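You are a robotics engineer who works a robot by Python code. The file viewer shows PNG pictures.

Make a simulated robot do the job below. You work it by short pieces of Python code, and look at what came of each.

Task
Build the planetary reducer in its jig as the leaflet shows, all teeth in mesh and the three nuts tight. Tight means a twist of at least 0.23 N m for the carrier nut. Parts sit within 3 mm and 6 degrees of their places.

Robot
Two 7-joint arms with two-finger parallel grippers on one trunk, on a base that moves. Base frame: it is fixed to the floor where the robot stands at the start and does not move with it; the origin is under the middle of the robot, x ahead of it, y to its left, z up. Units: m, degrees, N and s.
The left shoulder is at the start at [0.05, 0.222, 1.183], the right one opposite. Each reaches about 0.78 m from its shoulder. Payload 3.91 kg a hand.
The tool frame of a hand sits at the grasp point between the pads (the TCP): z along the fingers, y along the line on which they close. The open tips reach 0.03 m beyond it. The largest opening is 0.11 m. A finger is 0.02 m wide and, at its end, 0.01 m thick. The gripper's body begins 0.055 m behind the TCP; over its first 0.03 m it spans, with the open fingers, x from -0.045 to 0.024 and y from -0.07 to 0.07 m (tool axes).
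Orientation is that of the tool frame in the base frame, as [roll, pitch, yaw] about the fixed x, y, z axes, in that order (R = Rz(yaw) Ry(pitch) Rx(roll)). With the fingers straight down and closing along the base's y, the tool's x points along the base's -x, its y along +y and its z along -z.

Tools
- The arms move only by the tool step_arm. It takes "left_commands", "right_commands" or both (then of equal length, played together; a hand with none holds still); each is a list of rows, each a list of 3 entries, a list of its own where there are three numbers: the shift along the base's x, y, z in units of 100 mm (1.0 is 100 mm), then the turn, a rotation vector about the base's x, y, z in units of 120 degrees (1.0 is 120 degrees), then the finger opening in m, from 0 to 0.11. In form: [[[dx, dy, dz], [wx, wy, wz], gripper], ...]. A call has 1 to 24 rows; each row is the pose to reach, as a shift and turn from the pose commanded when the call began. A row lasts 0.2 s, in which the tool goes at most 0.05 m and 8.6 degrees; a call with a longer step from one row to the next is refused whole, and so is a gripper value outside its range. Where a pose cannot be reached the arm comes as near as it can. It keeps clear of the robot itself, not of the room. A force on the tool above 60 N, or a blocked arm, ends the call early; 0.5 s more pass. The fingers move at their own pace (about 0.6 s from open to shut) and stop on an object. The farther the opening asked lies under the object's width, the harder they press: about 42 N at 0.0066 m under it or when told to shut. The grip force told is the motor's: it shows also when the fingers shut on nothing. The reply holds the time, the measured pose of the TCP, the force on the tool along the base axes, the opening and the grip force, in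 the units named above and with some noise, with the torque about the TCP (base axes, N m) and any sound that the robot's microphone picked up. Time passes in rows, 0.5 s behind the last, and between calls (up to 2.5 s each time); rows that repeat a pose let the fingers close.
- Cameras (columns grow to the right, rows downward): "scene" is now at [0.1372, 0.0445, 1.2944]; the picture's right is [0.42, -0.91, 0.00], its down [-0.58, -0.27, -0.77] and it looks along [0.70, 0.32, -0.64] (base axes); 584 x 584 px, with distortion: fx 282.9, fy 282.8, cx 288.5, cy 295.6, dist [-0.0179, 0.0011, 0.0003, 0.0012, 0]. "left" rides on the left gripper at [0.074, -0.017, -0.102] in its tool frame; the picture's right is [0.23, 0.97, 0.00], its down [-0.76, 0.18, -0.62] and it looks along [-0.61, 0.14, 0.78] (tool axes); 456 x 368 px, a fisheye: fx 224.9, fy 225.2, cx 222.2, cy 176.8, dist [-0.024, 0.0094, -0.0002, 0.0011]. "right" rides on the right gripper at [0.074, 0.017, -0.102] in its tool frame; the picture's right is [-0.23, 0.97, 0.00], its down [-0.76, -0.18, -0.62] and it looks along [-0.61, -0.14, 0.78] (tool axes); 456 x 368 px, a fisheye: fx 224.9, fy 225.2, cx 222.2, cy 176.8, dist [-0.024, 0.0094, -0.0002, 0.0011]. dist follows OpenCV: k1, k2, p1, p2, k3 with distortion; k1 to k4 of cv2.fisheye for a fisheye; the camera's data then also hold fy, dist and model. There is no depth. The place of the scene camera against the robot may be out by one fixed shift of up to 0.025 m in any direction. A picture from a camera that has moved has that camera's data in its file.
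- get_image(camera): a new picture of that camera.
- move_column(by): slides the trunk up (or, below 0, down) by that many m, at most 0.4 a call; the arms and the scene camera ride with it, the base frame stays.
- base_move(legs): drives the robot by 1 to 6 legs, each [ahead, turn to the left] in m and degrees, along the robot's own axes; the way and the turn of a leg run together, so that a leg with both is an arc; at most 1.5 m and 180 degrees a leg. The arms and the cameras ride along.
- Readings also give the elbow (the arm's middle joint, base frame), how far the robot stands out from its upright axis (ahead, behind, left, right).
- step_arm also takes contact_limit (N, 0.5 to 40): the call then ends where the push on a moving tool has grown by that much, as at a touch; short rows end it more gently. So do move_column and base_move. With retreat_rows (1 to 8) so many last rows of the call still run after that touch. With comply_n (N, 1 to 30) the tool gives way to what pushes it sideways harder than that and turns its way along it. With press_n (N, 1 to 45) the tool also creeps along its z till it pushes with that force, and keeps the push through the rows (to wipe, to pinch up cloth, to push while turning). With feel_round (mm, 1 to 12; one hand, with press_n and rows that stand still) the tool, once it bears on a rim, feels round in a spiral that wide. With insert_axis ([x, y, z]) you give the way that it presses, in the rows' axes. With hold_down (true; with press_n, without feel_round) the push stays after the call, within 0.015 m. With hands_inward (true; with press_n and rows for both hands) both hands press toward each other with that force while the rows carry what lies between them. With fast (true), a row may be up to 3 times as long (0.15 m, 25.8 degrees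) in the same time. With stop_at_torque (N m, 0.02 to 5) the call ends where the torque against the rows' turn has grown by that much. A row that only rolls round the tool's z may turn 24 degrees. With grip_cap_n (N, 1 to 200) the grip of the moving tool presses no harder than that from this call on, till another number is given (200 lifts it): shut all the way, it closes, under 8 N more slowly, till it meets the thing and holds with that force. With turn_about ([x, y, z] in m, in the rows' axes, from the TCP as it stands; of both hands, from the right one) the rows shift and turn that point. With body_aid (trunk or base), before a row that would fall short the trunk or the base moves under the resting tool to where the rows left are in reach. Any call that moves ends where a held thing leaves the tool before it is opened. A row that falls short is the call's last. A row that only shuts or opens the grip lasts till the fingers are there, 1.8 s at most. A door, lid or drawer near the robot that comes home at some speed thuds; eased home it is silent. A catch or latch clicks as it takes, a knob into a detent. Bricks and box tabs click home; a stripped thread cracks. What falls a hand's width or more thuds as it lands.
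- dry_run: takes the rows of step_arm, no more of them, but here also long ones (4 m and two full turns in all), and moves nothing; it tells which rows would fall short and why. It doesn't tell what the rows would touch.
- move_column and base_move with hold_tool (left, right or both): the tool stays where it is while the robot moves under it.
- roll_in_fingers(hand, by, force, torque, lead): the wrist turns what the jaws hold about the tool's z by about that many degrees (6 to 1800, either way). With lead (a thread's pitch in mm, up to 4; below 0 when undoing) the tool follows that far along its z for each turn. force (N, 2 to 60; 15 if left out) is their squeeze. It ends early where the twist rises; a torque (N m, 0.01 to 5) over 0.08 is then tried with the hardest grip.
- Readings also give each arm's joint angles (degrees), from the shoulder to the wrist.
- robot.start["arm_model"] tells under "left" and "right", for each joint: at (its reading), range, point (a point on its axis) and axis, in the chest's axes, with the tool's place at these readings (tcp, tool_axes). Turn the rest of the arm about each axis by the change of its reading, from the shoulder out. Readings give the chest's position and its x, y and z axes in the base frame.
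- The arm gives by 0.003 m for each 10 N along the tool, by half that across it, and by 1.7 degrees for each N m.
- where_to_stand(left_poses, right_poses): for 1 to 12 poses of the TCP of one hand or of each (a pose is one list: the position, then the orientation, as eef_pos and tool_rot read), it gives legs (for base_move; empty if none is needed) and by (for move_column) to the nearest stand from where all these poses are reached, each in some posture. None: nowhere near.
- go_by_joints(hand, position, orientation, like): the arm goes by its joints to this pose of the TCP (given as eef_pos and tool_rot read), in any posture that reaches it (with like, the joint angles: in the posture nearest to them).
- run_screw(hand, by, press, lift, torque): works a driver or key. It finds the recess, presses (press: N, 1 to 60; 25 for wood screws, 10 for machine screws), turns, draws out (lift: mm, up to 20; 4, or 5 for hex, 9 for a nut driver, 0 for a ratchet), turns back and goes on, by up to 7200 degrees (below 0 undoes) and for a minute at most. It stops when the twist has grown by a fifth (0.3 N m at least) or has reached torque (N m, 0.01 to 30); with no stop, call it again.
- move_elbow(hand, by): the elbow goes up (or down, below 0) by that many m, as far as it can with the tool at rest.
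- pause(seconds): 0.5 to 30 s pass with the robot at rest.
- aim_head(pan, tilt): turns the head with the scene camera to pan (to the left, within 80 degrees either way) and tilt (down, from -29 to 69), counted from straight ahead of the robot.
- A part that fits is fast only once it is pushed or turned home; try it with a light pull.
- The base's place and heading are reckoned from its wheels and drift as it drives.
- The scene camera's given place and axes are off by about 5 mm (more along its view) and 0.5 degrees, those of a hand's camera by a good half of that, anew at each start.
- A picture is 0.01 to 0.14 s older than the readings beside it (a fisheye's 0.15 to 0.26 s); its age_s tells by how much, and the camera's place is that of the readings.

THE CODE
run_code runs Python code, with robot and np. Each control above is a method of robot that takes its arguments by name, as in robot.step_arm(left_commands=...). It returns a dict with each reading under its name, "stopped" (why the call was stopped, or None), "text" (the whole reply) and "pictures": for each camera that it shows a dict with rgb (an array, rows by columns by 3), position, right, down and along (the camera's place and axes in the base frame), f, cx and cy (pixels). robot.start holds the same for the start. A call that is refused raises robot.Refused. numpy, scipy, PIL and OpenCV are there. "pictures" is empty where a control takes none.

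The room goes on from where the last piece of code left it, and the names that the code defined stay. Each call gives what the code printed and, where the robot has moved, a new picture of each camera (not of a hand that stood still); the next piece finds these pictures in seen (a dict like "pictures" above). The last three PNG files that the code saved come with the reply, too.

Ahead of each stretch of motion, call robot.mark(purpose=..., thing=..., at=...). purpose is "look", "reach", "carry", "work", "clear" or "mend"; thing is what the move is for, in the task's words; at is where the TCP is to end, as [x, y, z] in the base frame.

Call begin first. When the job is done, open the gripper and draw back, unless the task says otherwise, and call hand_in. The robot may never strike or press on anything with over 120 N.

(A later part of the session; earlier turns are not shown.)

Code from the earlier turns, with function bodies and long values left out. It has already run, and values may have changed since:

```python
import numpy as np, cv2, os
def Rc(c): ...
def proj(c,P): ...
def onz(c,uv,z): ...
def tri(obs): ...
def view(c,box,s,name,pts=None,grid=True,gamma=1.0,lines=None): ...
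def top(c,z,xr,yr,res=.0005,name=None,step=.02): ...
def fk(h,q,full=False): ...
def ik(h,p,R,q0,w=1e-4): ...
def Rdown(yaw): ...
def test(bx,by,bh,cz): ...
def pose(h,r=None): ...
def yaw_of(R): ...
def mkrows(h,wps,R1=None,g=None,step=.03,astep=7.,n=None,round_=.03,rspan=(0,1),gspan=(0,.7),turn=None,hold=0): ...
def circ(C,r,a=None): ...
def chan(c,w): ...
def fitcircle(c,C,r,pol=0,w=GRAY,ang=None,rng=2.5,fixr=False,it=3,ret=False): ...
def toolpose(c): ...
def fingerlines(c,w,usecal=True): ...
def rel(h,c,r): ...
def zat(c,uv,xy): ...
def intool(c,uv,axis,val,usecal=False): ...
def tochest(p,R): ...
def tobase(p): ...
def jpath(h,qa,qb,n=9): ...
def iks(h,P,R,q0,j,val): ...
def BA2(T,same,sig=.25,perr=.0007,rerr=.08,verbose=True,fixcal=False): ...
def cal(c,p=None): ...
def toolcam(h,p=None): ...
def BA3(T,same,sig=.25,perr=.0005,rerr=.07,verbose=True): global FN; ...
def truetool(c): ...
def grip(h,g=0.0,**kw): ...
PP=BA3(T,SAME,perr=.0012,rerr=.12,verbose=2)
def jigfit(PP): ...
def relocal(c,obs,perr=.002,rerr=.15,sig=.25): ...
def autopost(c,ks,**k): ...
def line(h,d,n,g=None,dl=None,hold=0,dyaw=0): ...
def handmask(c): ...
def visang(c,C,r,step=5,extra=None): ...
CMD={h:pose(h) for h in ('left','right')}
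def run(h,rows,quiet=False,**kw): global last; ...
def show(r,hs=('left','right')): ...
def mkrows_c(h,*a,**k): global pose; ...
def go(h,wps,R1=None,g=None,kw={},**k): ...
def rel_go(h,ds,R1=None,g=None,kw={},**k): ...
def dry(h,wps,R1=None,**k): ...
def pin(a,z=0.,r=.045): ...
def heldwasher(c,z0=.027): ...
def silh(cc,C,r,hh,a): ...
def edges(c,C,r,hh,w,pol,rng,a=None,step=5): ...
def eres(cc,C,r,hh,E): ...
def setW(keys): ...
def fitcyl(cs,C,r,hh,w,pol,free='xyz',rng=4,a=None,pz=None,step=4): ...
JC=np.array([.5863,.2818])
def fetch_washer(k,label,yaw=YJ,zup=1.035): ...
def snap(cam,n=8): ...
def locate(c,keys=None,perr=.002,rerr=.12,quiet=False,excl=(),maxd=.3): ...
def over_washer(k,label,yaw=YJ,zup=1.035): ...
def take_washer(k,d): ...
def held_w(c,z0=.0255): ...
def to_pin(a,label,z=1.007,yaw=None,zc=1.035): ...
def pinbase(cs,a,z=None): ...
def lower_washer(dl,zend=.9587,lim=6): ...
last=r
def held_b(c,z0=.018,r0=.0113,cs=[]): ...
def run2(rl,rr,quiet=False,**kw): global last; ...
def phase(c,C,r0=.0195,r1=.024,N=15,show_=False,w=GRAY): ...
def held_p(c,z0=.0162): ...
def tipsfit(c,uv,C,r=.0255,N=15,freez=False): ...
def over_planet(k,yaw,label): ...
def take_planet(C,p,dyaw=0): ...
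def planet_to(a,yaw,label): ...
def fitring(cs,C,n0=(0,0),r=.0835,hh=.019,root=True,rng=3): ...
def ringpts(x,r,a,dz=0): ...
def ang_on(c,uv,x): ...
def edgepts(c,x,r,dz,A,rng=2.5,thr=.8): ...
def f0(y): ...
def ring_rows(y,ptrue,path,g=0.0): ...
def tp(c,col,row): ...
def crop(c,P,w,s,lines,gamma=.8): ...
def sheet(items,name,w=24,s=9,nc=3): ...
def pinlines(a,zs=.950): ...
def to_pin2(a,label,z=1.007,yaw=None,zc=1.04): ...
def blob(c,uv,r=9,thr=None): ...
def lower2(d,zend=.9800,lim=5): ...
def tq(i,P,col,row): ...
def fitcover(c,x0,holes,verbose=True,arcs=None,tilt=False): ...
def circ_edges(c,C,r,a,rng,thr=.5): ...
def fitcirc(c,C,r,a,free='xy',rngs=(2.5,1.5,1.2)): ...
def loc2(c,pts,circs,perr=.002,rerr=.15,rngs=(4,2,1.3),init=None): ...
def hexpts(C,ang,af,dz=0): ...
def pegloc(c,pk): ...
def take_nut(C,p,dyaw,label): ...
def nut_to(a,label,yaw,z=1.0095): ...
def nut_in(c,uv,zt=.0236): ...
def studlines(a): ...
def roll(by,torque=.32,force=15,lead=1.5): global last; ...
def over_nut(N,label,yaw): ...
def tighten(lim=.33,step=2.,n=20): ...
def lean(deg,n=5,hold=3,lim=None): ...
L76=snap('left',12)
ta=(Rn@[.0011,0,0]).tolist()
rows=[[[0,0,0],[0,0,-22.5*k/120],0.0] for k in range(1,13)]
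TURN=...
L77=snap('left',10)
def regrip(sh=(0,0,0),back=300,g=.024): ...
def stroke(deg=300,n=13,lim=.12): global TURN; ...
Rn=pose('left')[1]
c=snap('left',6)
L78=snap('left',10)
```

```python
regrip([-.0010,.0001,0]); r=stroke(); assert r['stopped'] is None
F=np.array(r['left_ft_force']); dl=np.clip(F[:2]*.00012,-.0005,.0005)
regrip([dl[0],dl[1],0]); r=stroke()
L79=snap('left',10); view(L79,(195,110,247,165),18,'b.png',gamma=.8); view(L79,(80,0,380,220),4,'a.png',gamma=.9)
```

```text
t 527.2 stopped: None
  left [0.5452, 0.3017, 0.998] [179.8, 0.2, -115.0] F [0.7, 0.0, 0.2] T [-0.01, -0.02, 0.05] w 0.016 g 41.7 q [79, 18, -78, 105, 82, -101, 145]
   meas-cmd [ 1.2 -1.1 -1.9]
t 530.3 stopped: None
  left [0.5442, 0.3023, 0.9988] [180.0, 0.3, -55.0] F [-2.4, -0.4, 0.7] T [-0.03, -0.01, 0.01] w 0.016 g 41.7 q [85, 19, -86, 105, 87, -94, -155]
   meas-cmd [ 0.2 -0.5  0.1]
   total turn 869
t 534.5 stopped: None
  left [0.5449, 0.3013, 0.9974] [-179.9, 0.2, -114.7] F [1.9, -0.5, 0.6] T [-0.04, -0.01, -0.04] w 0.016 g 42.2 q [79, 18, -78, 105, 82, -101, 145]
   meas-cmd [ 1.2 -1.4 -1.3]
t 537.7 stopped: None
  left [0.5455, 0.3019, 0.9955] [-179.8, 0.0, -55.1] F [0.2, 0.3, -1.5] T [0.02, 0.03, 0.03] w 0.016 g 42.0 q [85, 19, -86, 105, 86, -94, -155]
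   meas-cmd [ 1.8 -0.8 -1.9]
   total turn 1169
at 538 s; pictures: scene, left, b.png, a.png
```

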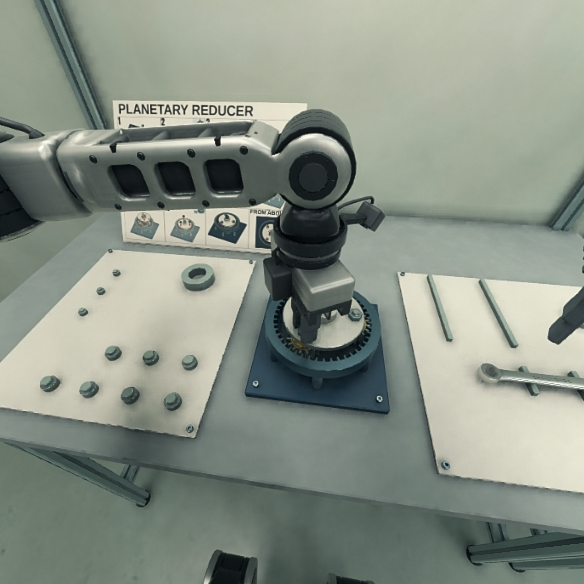

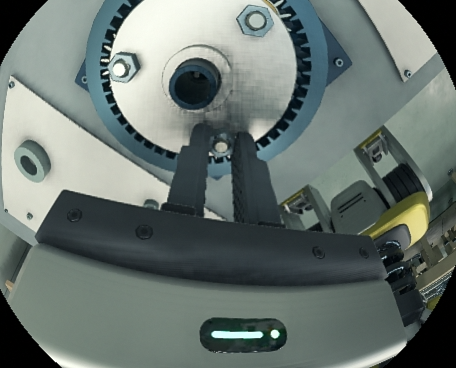

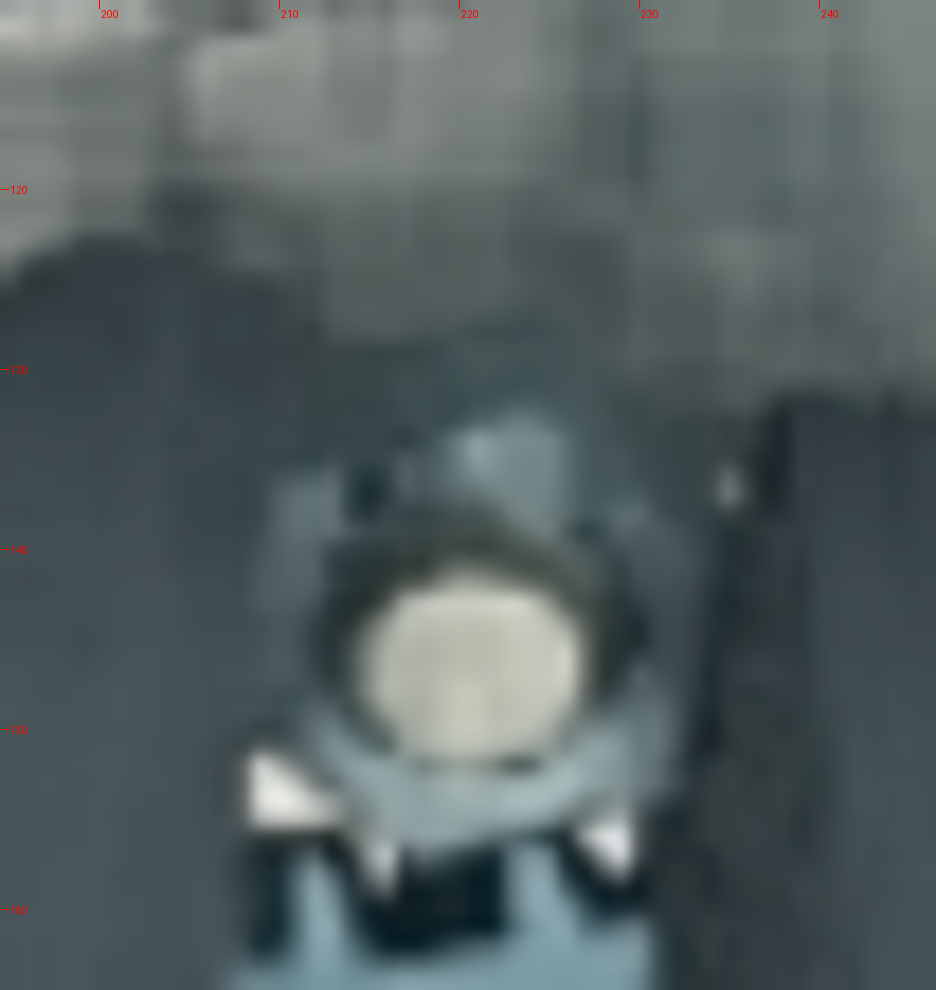

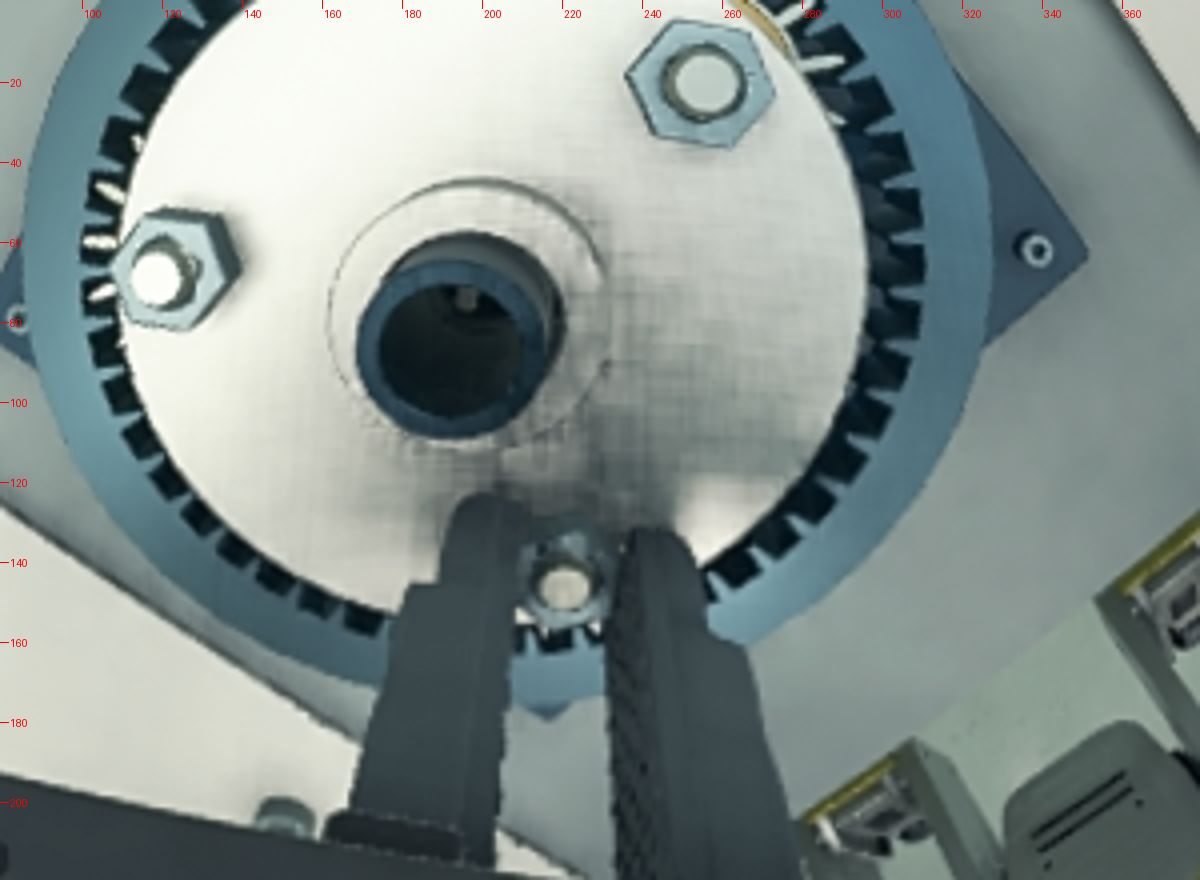

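```python
regrip([0,0,.0002]); r=stroke(300,24,.12); print(r['stopped'])
L80=snap('left',10); view(L80,(195,110,247,165),18,'b.png',gamma=.8)
```

```text
t 541.7 stopped: None
  left [0.5442, 0.3017, 0.9957] [180.0, 0.2, -114.9] F [1.3, -1.0, -0.5] T [-0.04, -0.07, 0.0] w 0.016 g 42.0 q [79, 18, -78, 105, 82, -101, 145]
   meas-cmd [ 0.5 -1.  -1.9]
t 546.8 stopped: stopped in row 24 (left hand): the torque grew by the amount asked; the commanded pose is now the measured one
  left [0.5445, 0.3007, 0.9947] [-179.8, -0.1, -26.8] F [1.2, 0.5, 0.3] T [-0.01, -0.02, -0.1] w 0.016 g 42.3 q [85, 19, -85, 105, 86, -94, -126]
   meas-cmd [0. 0. 0.]
   total turn 1440
stopped in row 24 (left hand): the torque grew by the amount asked; the commanded pose is now the measured one
at 547 s; pictures: scene, left, b.png
```

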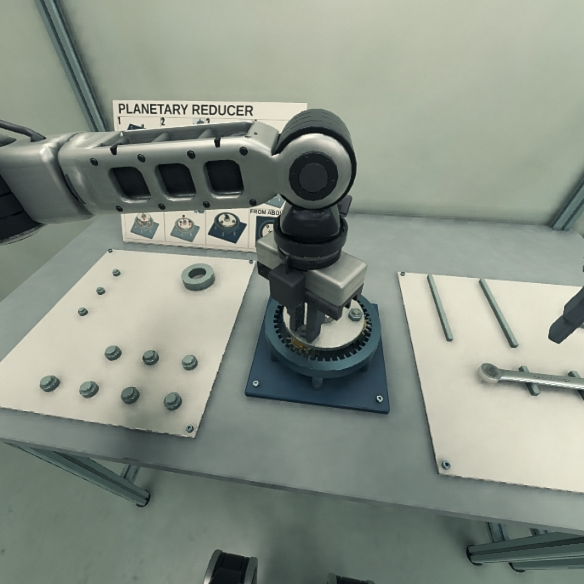

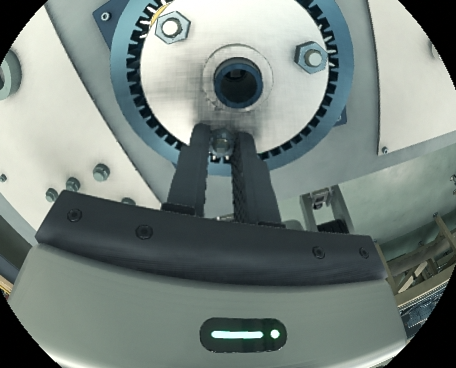

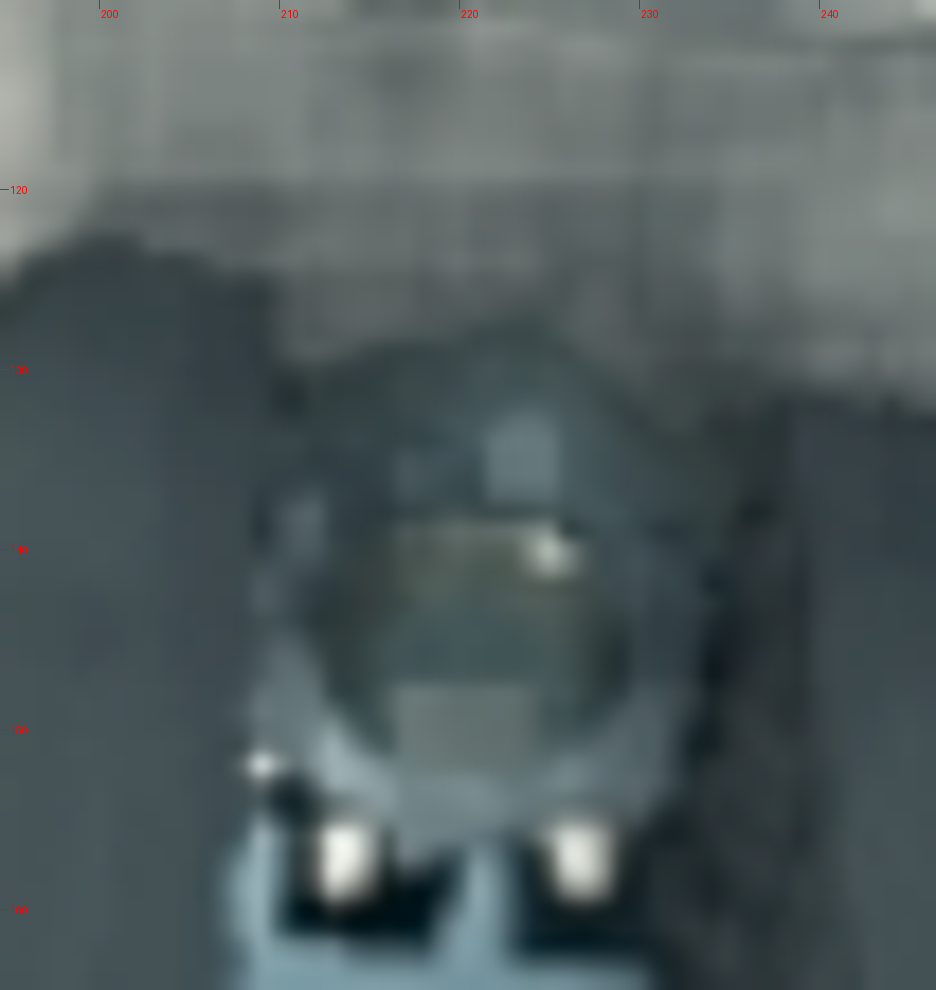

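```python
r=lean(38,n=24,hold=0,lim=.45)
```

```text
t 551.9 stopped: stopped in row 12 (left hand): the torque grew by the amount asked; the commanded pose is now the measured one
  left [0.5444, 0.3007, 0.9947] [-179.9, -0.2, -43.0] F [-0.1, 0.2, -0.1] T [-0.01, -0.03, 0.01] w 0.016 g 42.2 q [85, 19, -85, 105, 86, -94, -142]
   meas-cmd [0. 0. 0.]
turned 16.2 T [-0.01, -0.03, 0.01] w 0.016
left_ft_force: [-0.1, 0.2, -0.1]
left_wrist_torque: [-0.01, -0.03, 0.01]
left joints allow a turn about the tool's z of: [30.0, -320.0]
stopped in row 12 (left hand): the torque grew by the amount asked; the commanded pose is now the measured one
at 552 s; pictures: scene, left
```

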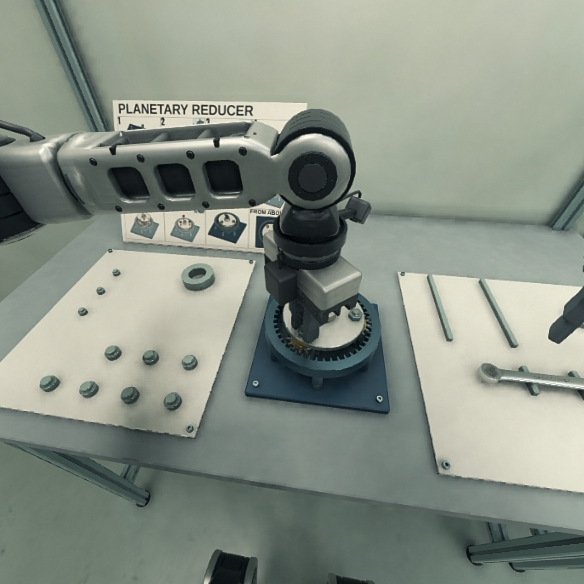

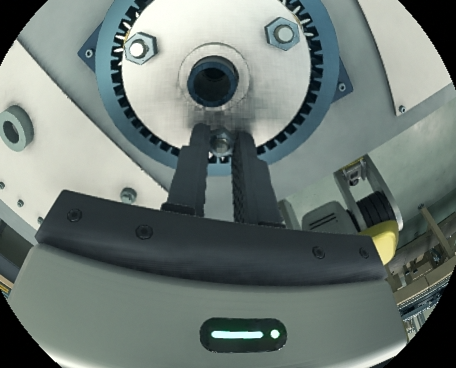

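```python
L81=snap('left',12); L81['err']=np.zeros(6); view(L81,(260,10,310,60),16,'c.png',gamma=1.2)
robot.mark(purpose="clear",thing="third carrier nut",at=[.5445,.3007,1.035])
grip('left',.024)
p0=CMD['left'][0]; t=pin(269,1.011)+[0,.001,0]
robot.mark(purpose="reach",thing="first carrier nut",at=[t[0],t[1],.994])
go('left',[[p0[0],p0[1],1.04],[t[0],t[1],1.04],t],Rdown(163.6),step=.022,round_=.018,rspan=(.2,.85),hold=1)
L82=snap('left',14); L82['err']=np.zeros(6); cc=cal(L82)
view(L82,(60,0,360,220),4,'a.png',gamma=.9,lines=[proj(cc,circ(pin(b-1.2,.9715),.004)) for b in(30,150,270)]+[proj(cc,circ(PP[k],.0045)) for k in('JNR','JFR','JFL','JNL')])
view(L82,(195,100,247,155),18,'b.png',gamma=.8)
```

```text
t 552.5 stopped: None
  left [0.5444, 0.3006, 0.9947] [-179.9, -0.2, -42.9] F [0.2, -0.2, -0.2] T [0.02, 0.0, 0.0] w 0.0238 g 0.0 q [85, 19, -85, 105, 86, -94, -142]
   meas-cmd [ 0.  -0.1  0. ]
t 554.4 stopped: None
  left [0.59, 0.2378, 1.012] [-179.9, 0.2, -16.5] F [0.6, 0.3, -0.2] T [0.01, 0.0, 0.0] w 0.0238 g 0.0 q [87, 5, -84, 85, 86, -96, -122]
   meas-cmd [-0.3 -0.2  1. ]
at 554 s; pictures: scene, left, c.png, a.png, b.png
```

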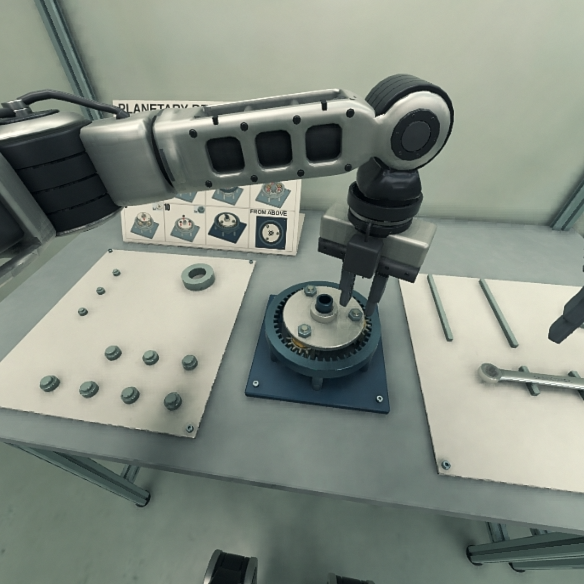

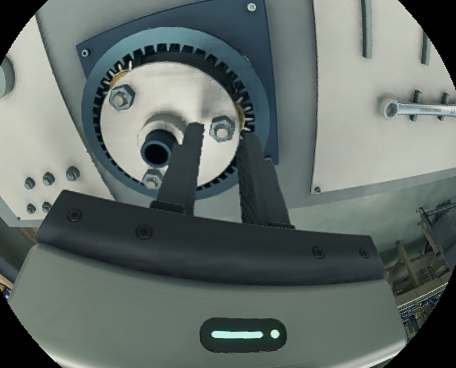

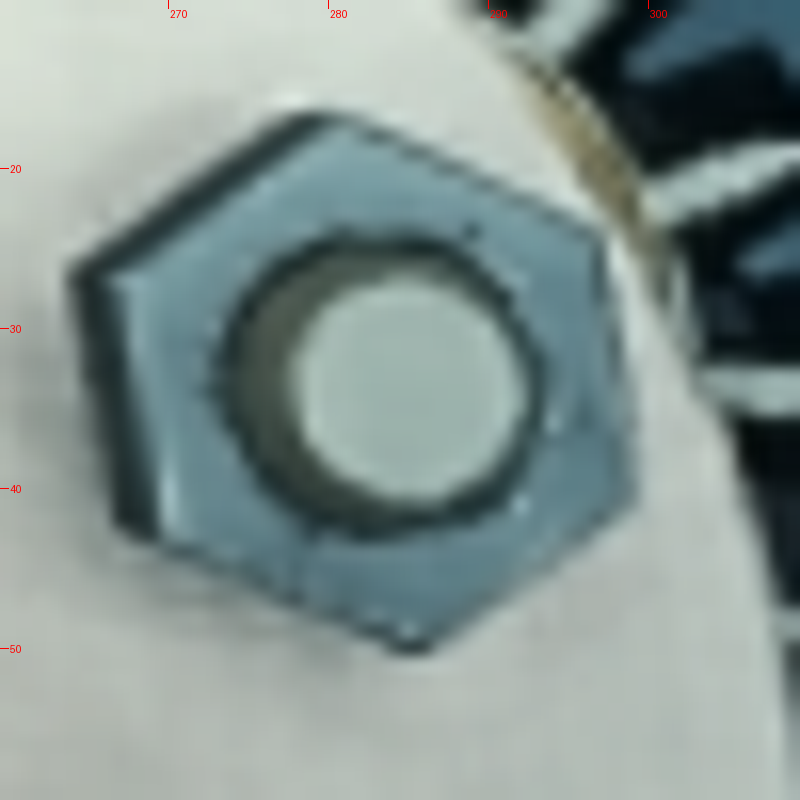

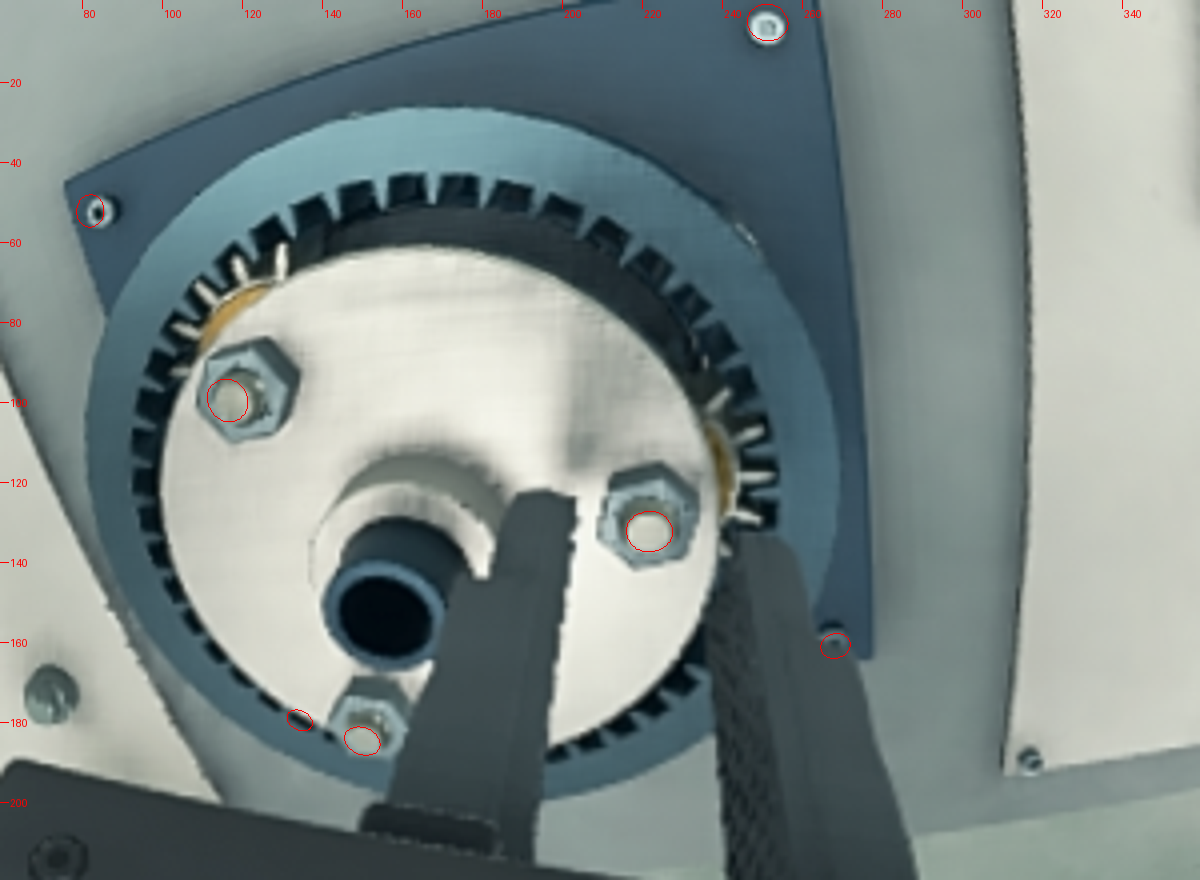

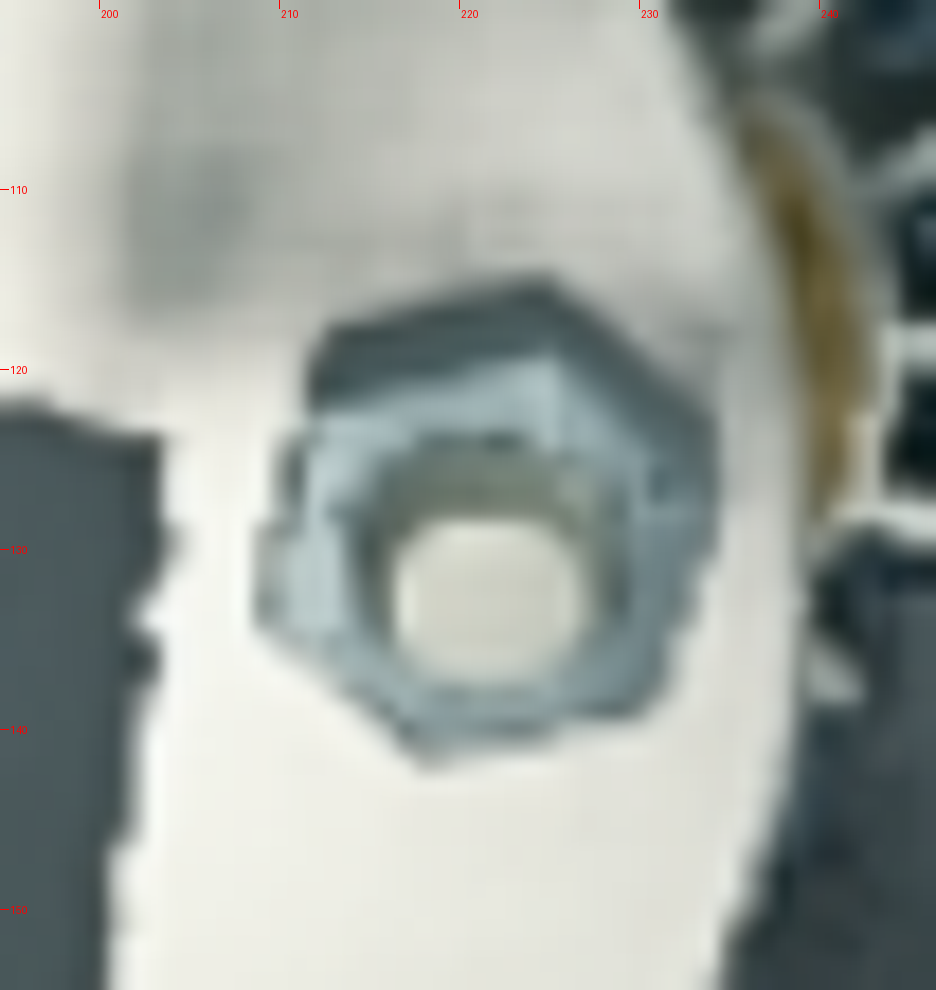

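```python
loc2(L82,[(PP['JFL'],(83.7,52.3)),(PP['JFR'],(251.2,6)),(pin(269,.9718),(221.6,132.8)),(pin(29,.9718),(117,99.5)),(pin(149,.9718),(150.3,184.6))],[])
p,R=truetool(L82); cc=cal(L82); print(p,yaw_of(R))
V=onz(cc,[(225,119.4),(234.3,127.8),(231,138.7),(218,142),(208.7,134.3),(211.8,122.7)],.969); m=V.mean(0)
ang=(np.degrees(np.arctan2(V[:,1]-m[1],V[:,0]-m[0]))-yaw_of(R)+30)%60-30; d=m+[0,0,.0243]-p+R@[0,-.0004,0]; print(m,np.round(ang,1),d*1000)
assert np.hypot(*d[:2])<.0025
r=run('left',line('left',[0,0,d[2]],4,dl=[d[0],d[1],0],dyaw=float(ang.mean())),contact_limit=6); assert r['stopped'] is None
r=grip('left',0.0); assert .015<r['left_width']<.0168
robot.mark(purpose="work",thing="first carrier nut",at=list(r['left_eef_pos']))
r=lean(34,n=24,hold=0,lim=round(.35-min(r['left_wrist_torque'][2],0.03),2))
```

```text
loc2 [ 0.5 -0.4  1.5] [ 0.07 -0.03 -0.17] pts [-0.59  0.04  0.24  0.09 -0.   -0.39 -0.05  0.38  0.11 -0.13] edges [] 
[0.5906 0.2375 1.0134] 163.61400471376325
[0.59   0.2371 0.969 ] [-2.1 -1.1  0.5 -2.5 -0.5 -1.3] [ -0.4882  -0.0067 -20.0965]
t 555.5 stopped: None
  left [0.5914, 0.239, 0.992] [-179.9, 0.2, -17.4] F [-1.4, 1.1, 3.1] T [0.02, 0.07, -0.01] w 0.0238 g 0.0 q [86, 5, -86, 85, 85, -93, -123]
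   meas-cmd [1.6 1.  1.1]
t 556.5 stopped: None
  left [0.5907, 0.2374, 0.9936] [180.0, 0.1, -17.5] F [-0.2, -2.9, 2.1] T [-0.05, 0.01, 0.0] w 0.0161 g 41.9 q [86, 5, -86, 85, 85, -93, -123]
   meas-cmd [ 0.9 -0.6  2.7]
t 557.8 stopped: stopped in row 3 (left hand): the torque grew by the amount asked; the commanded pose is now the measured one
  left [0.5905, 0.2375, 0.9936] [179.8, -0.1, -20.0] F [0.0, -0.1, -1.2] T [-0.01, -0.03, -0.01] w 0.0161 g 42.4 q [85, 5, -86, 85, 85, -93, -126]
   meas-cmd [0. 0. 0.]
turned 2.5 T [-0.01, -0.03, -0.01] w 0.0161
left_ft_force: [0.0, -0.1, -1.2]
left_wrist_torque: [-0.01, -0.03, -0.01]
left joints allow a turn about the tool's z of: [40.0, -300.0]
stopped in row 3 (left hand): the torque grew by the amount asked; the commanded pose is now the measured one
at 558 s; pictures: scene, left
```

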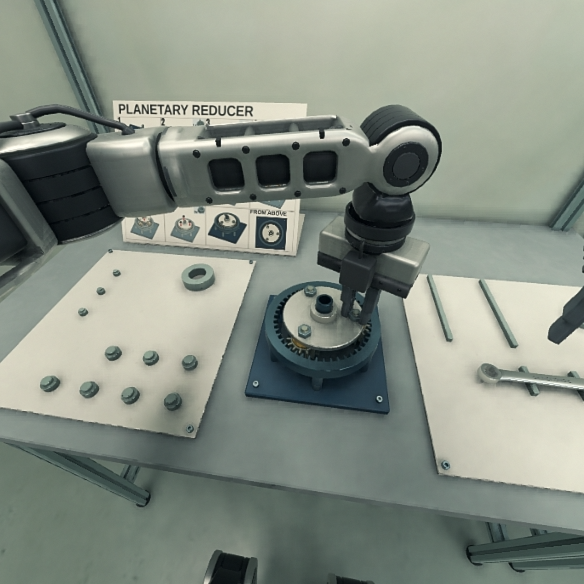

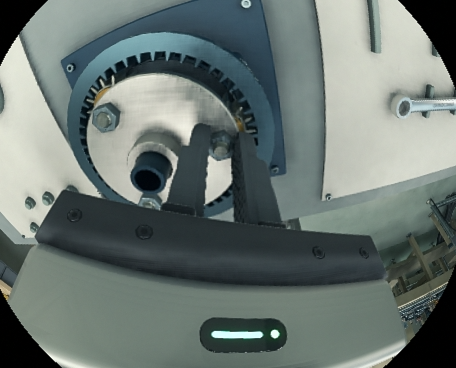

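```python
robot.mark(purpose="clear",thing="first carrier nut",at=[.50,.50,1.08])
grip('left',.024)
p0=CMD['left'][0]
go('left',[[p0[0],p0[1],1.07],[.50,.50,1.08]],Rdown(-120),g=.05,gspan=(.45,1),step=.034,round_=.025,rspan=(.25,1.),hold=1)
S58=snap('scene',24); L83=snap('left',12); L83['err']=np.zeros(6)
cs=cal(S58) if 'err' in S58 else None
S58['err']=np.zeros(6)
u=proj(cal(S58),[PP[k] for k in('JNL','JNR')]); print(u)
view(S58,(240,255,400,425),7,'a.png',gamma=.85)
view(S58,(105,95,315,260),5,'b.png')
view(L83,(0,0,456,260),3,'c.png',gamma=.85)
```

```text
t 558.4 stopped: None
  left [0.5905, 0.2375, 0.9936] [179.8, -0.1, -20.0] F [0.9, 0.9, 0.1] T [0.0, 0.03, 0.03] w 0.0239 g 0.0 q [85, 5, -86, 85, 85, -93, -125]
   meas-cmd [0. 0. 0.]
t 562.7 stopped: None
  left [0.5002, 0.5012, 1.0793] [180.0, 0.0, 60.3] F [0.5, 0.1, 0.2] T [0.02, -0.03, -0.02] w 0.0501 g 0.0 q [90, 58, -74, 124, 99, -103, -59]
   meas-cmd [ 0.2  1.2 -0.7]
[[255.5077 384.3693]
 [378.4385 399.4602]]
at 563 s; pictures: scene, left, a.png, b.png, c.png
```

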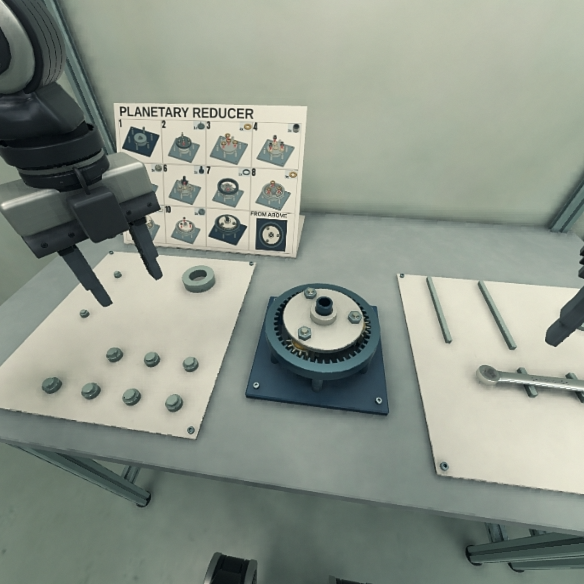

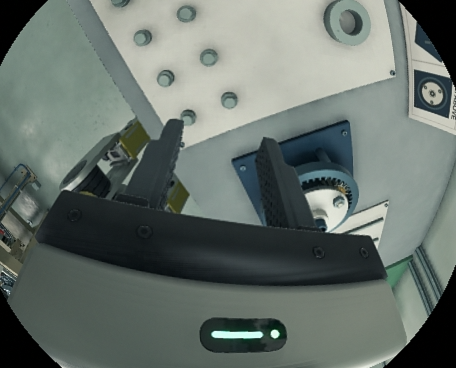

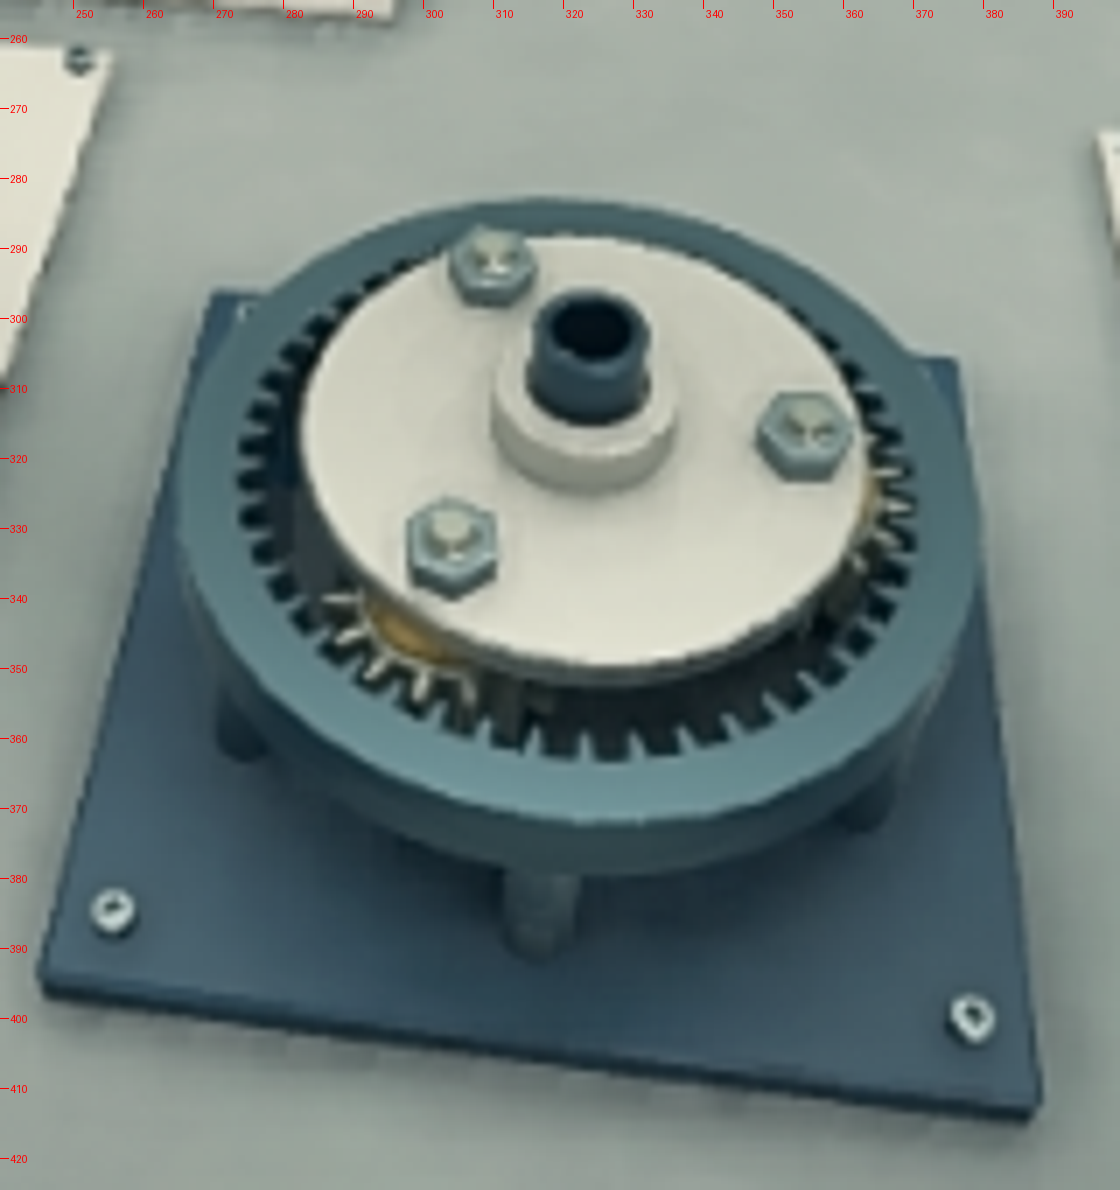

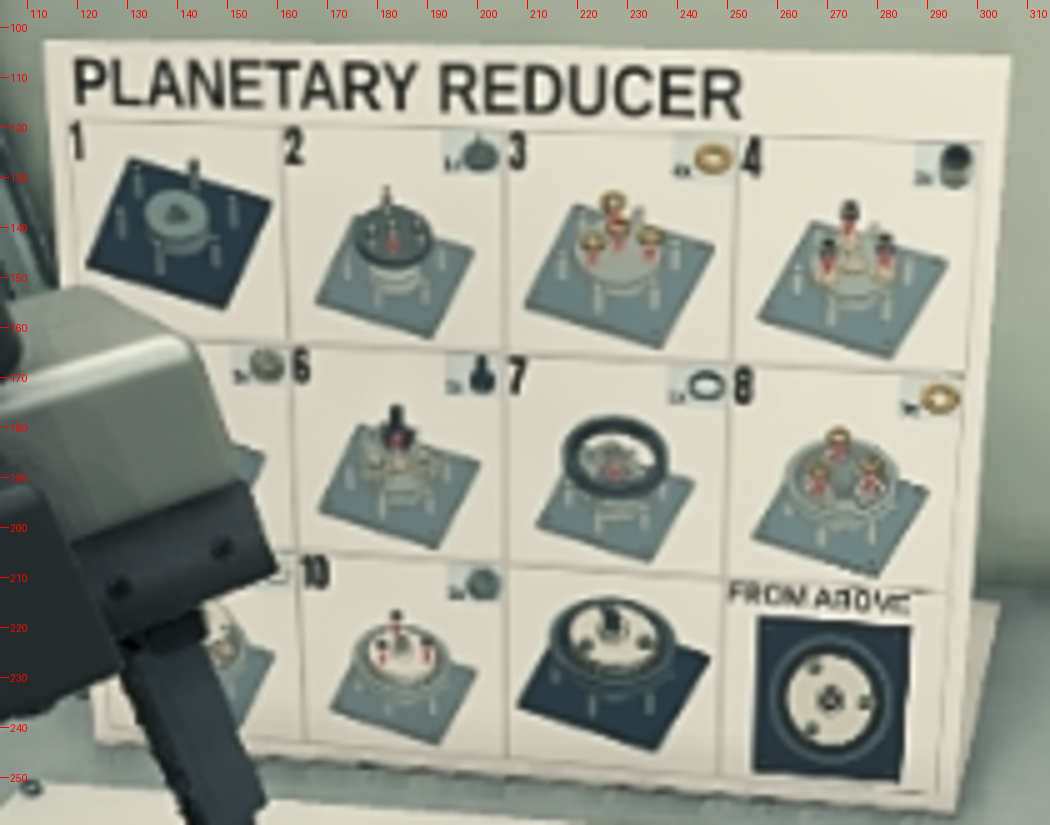

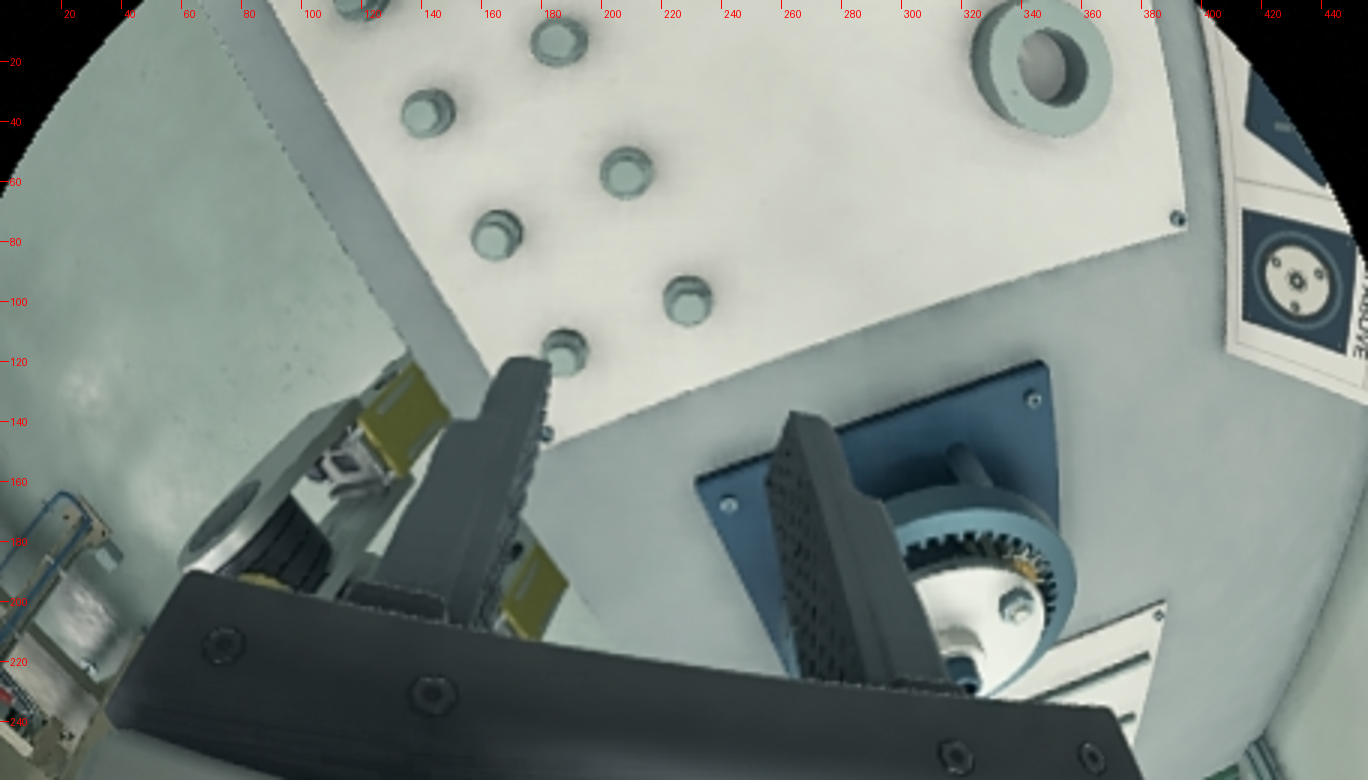

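```python
print(relocal(S58,[(PP['JNL'],(255.6,384.4)),(PP['JNR'],(378.3,399.5))],perr=.0007,rerr=.05))
cs=cal(S58)
print('ring',fitcirc(S58,[JC[0],JC[1],.948],.084,np.arange(0,360,3),'xy'))
print('cover',fitcirc(S58,[JC[0],JC[1],.9618],.057,np.arange(-80,100,3),'xy'))
print('sun',fitcirc(S58,[JC[0],JC[1],.9905],.0082,np.arange(0,360,10),'xy'))
for a,uv in((150,(304.2,328.6)),(30,(310,289.4)),(270,(355,314))):
    P=onz(cs,[uv],.9718)[0]; print(a,np.round((P-pin(a,.9718))*1000,1))
view(S58,(255,275,390,390),8,'a.png',gamma=.85,lines=[proj(cs,circ([JC[0],JC[1],z],r)) for z,r in((.948,.084),(.929,.084),(.9618,.057),(.9905,.0115))]+[proj(cs,circ(pin(a-1,.969),.0092)) for a in(30,150,270)])
```

```text
(array([-0.1, -0. ,  0.2]), array([ 0.,  0., -0.]), np.float64(0.09))
ring (array([0.5855, 0.2821, 0.948 , 0.084 ]), 0.12, 110)
cover (array([0.5851, 0.2817, 0.9618, 0.057 ]), 0.19, 58)
sun (array([0.5873, 0.2804, 0.9905, 0.0082]), 0.32, 24)
150 [2.  1.1 0. ]
30 [ 1.  -0.5  0. ]
270 [-1.9 -0.   0. ]
at 563 s; pictures: a.png
```

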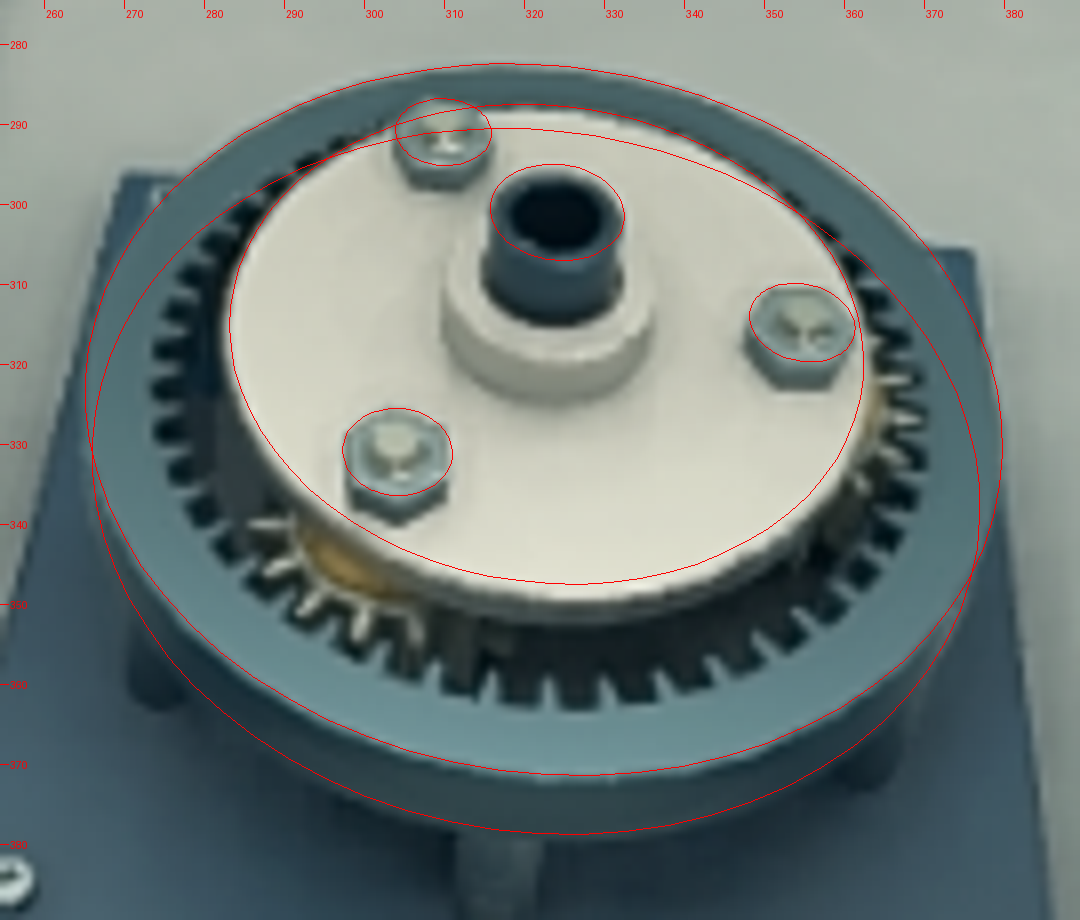

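Request:
hand_in()

```text
Handed in.
```

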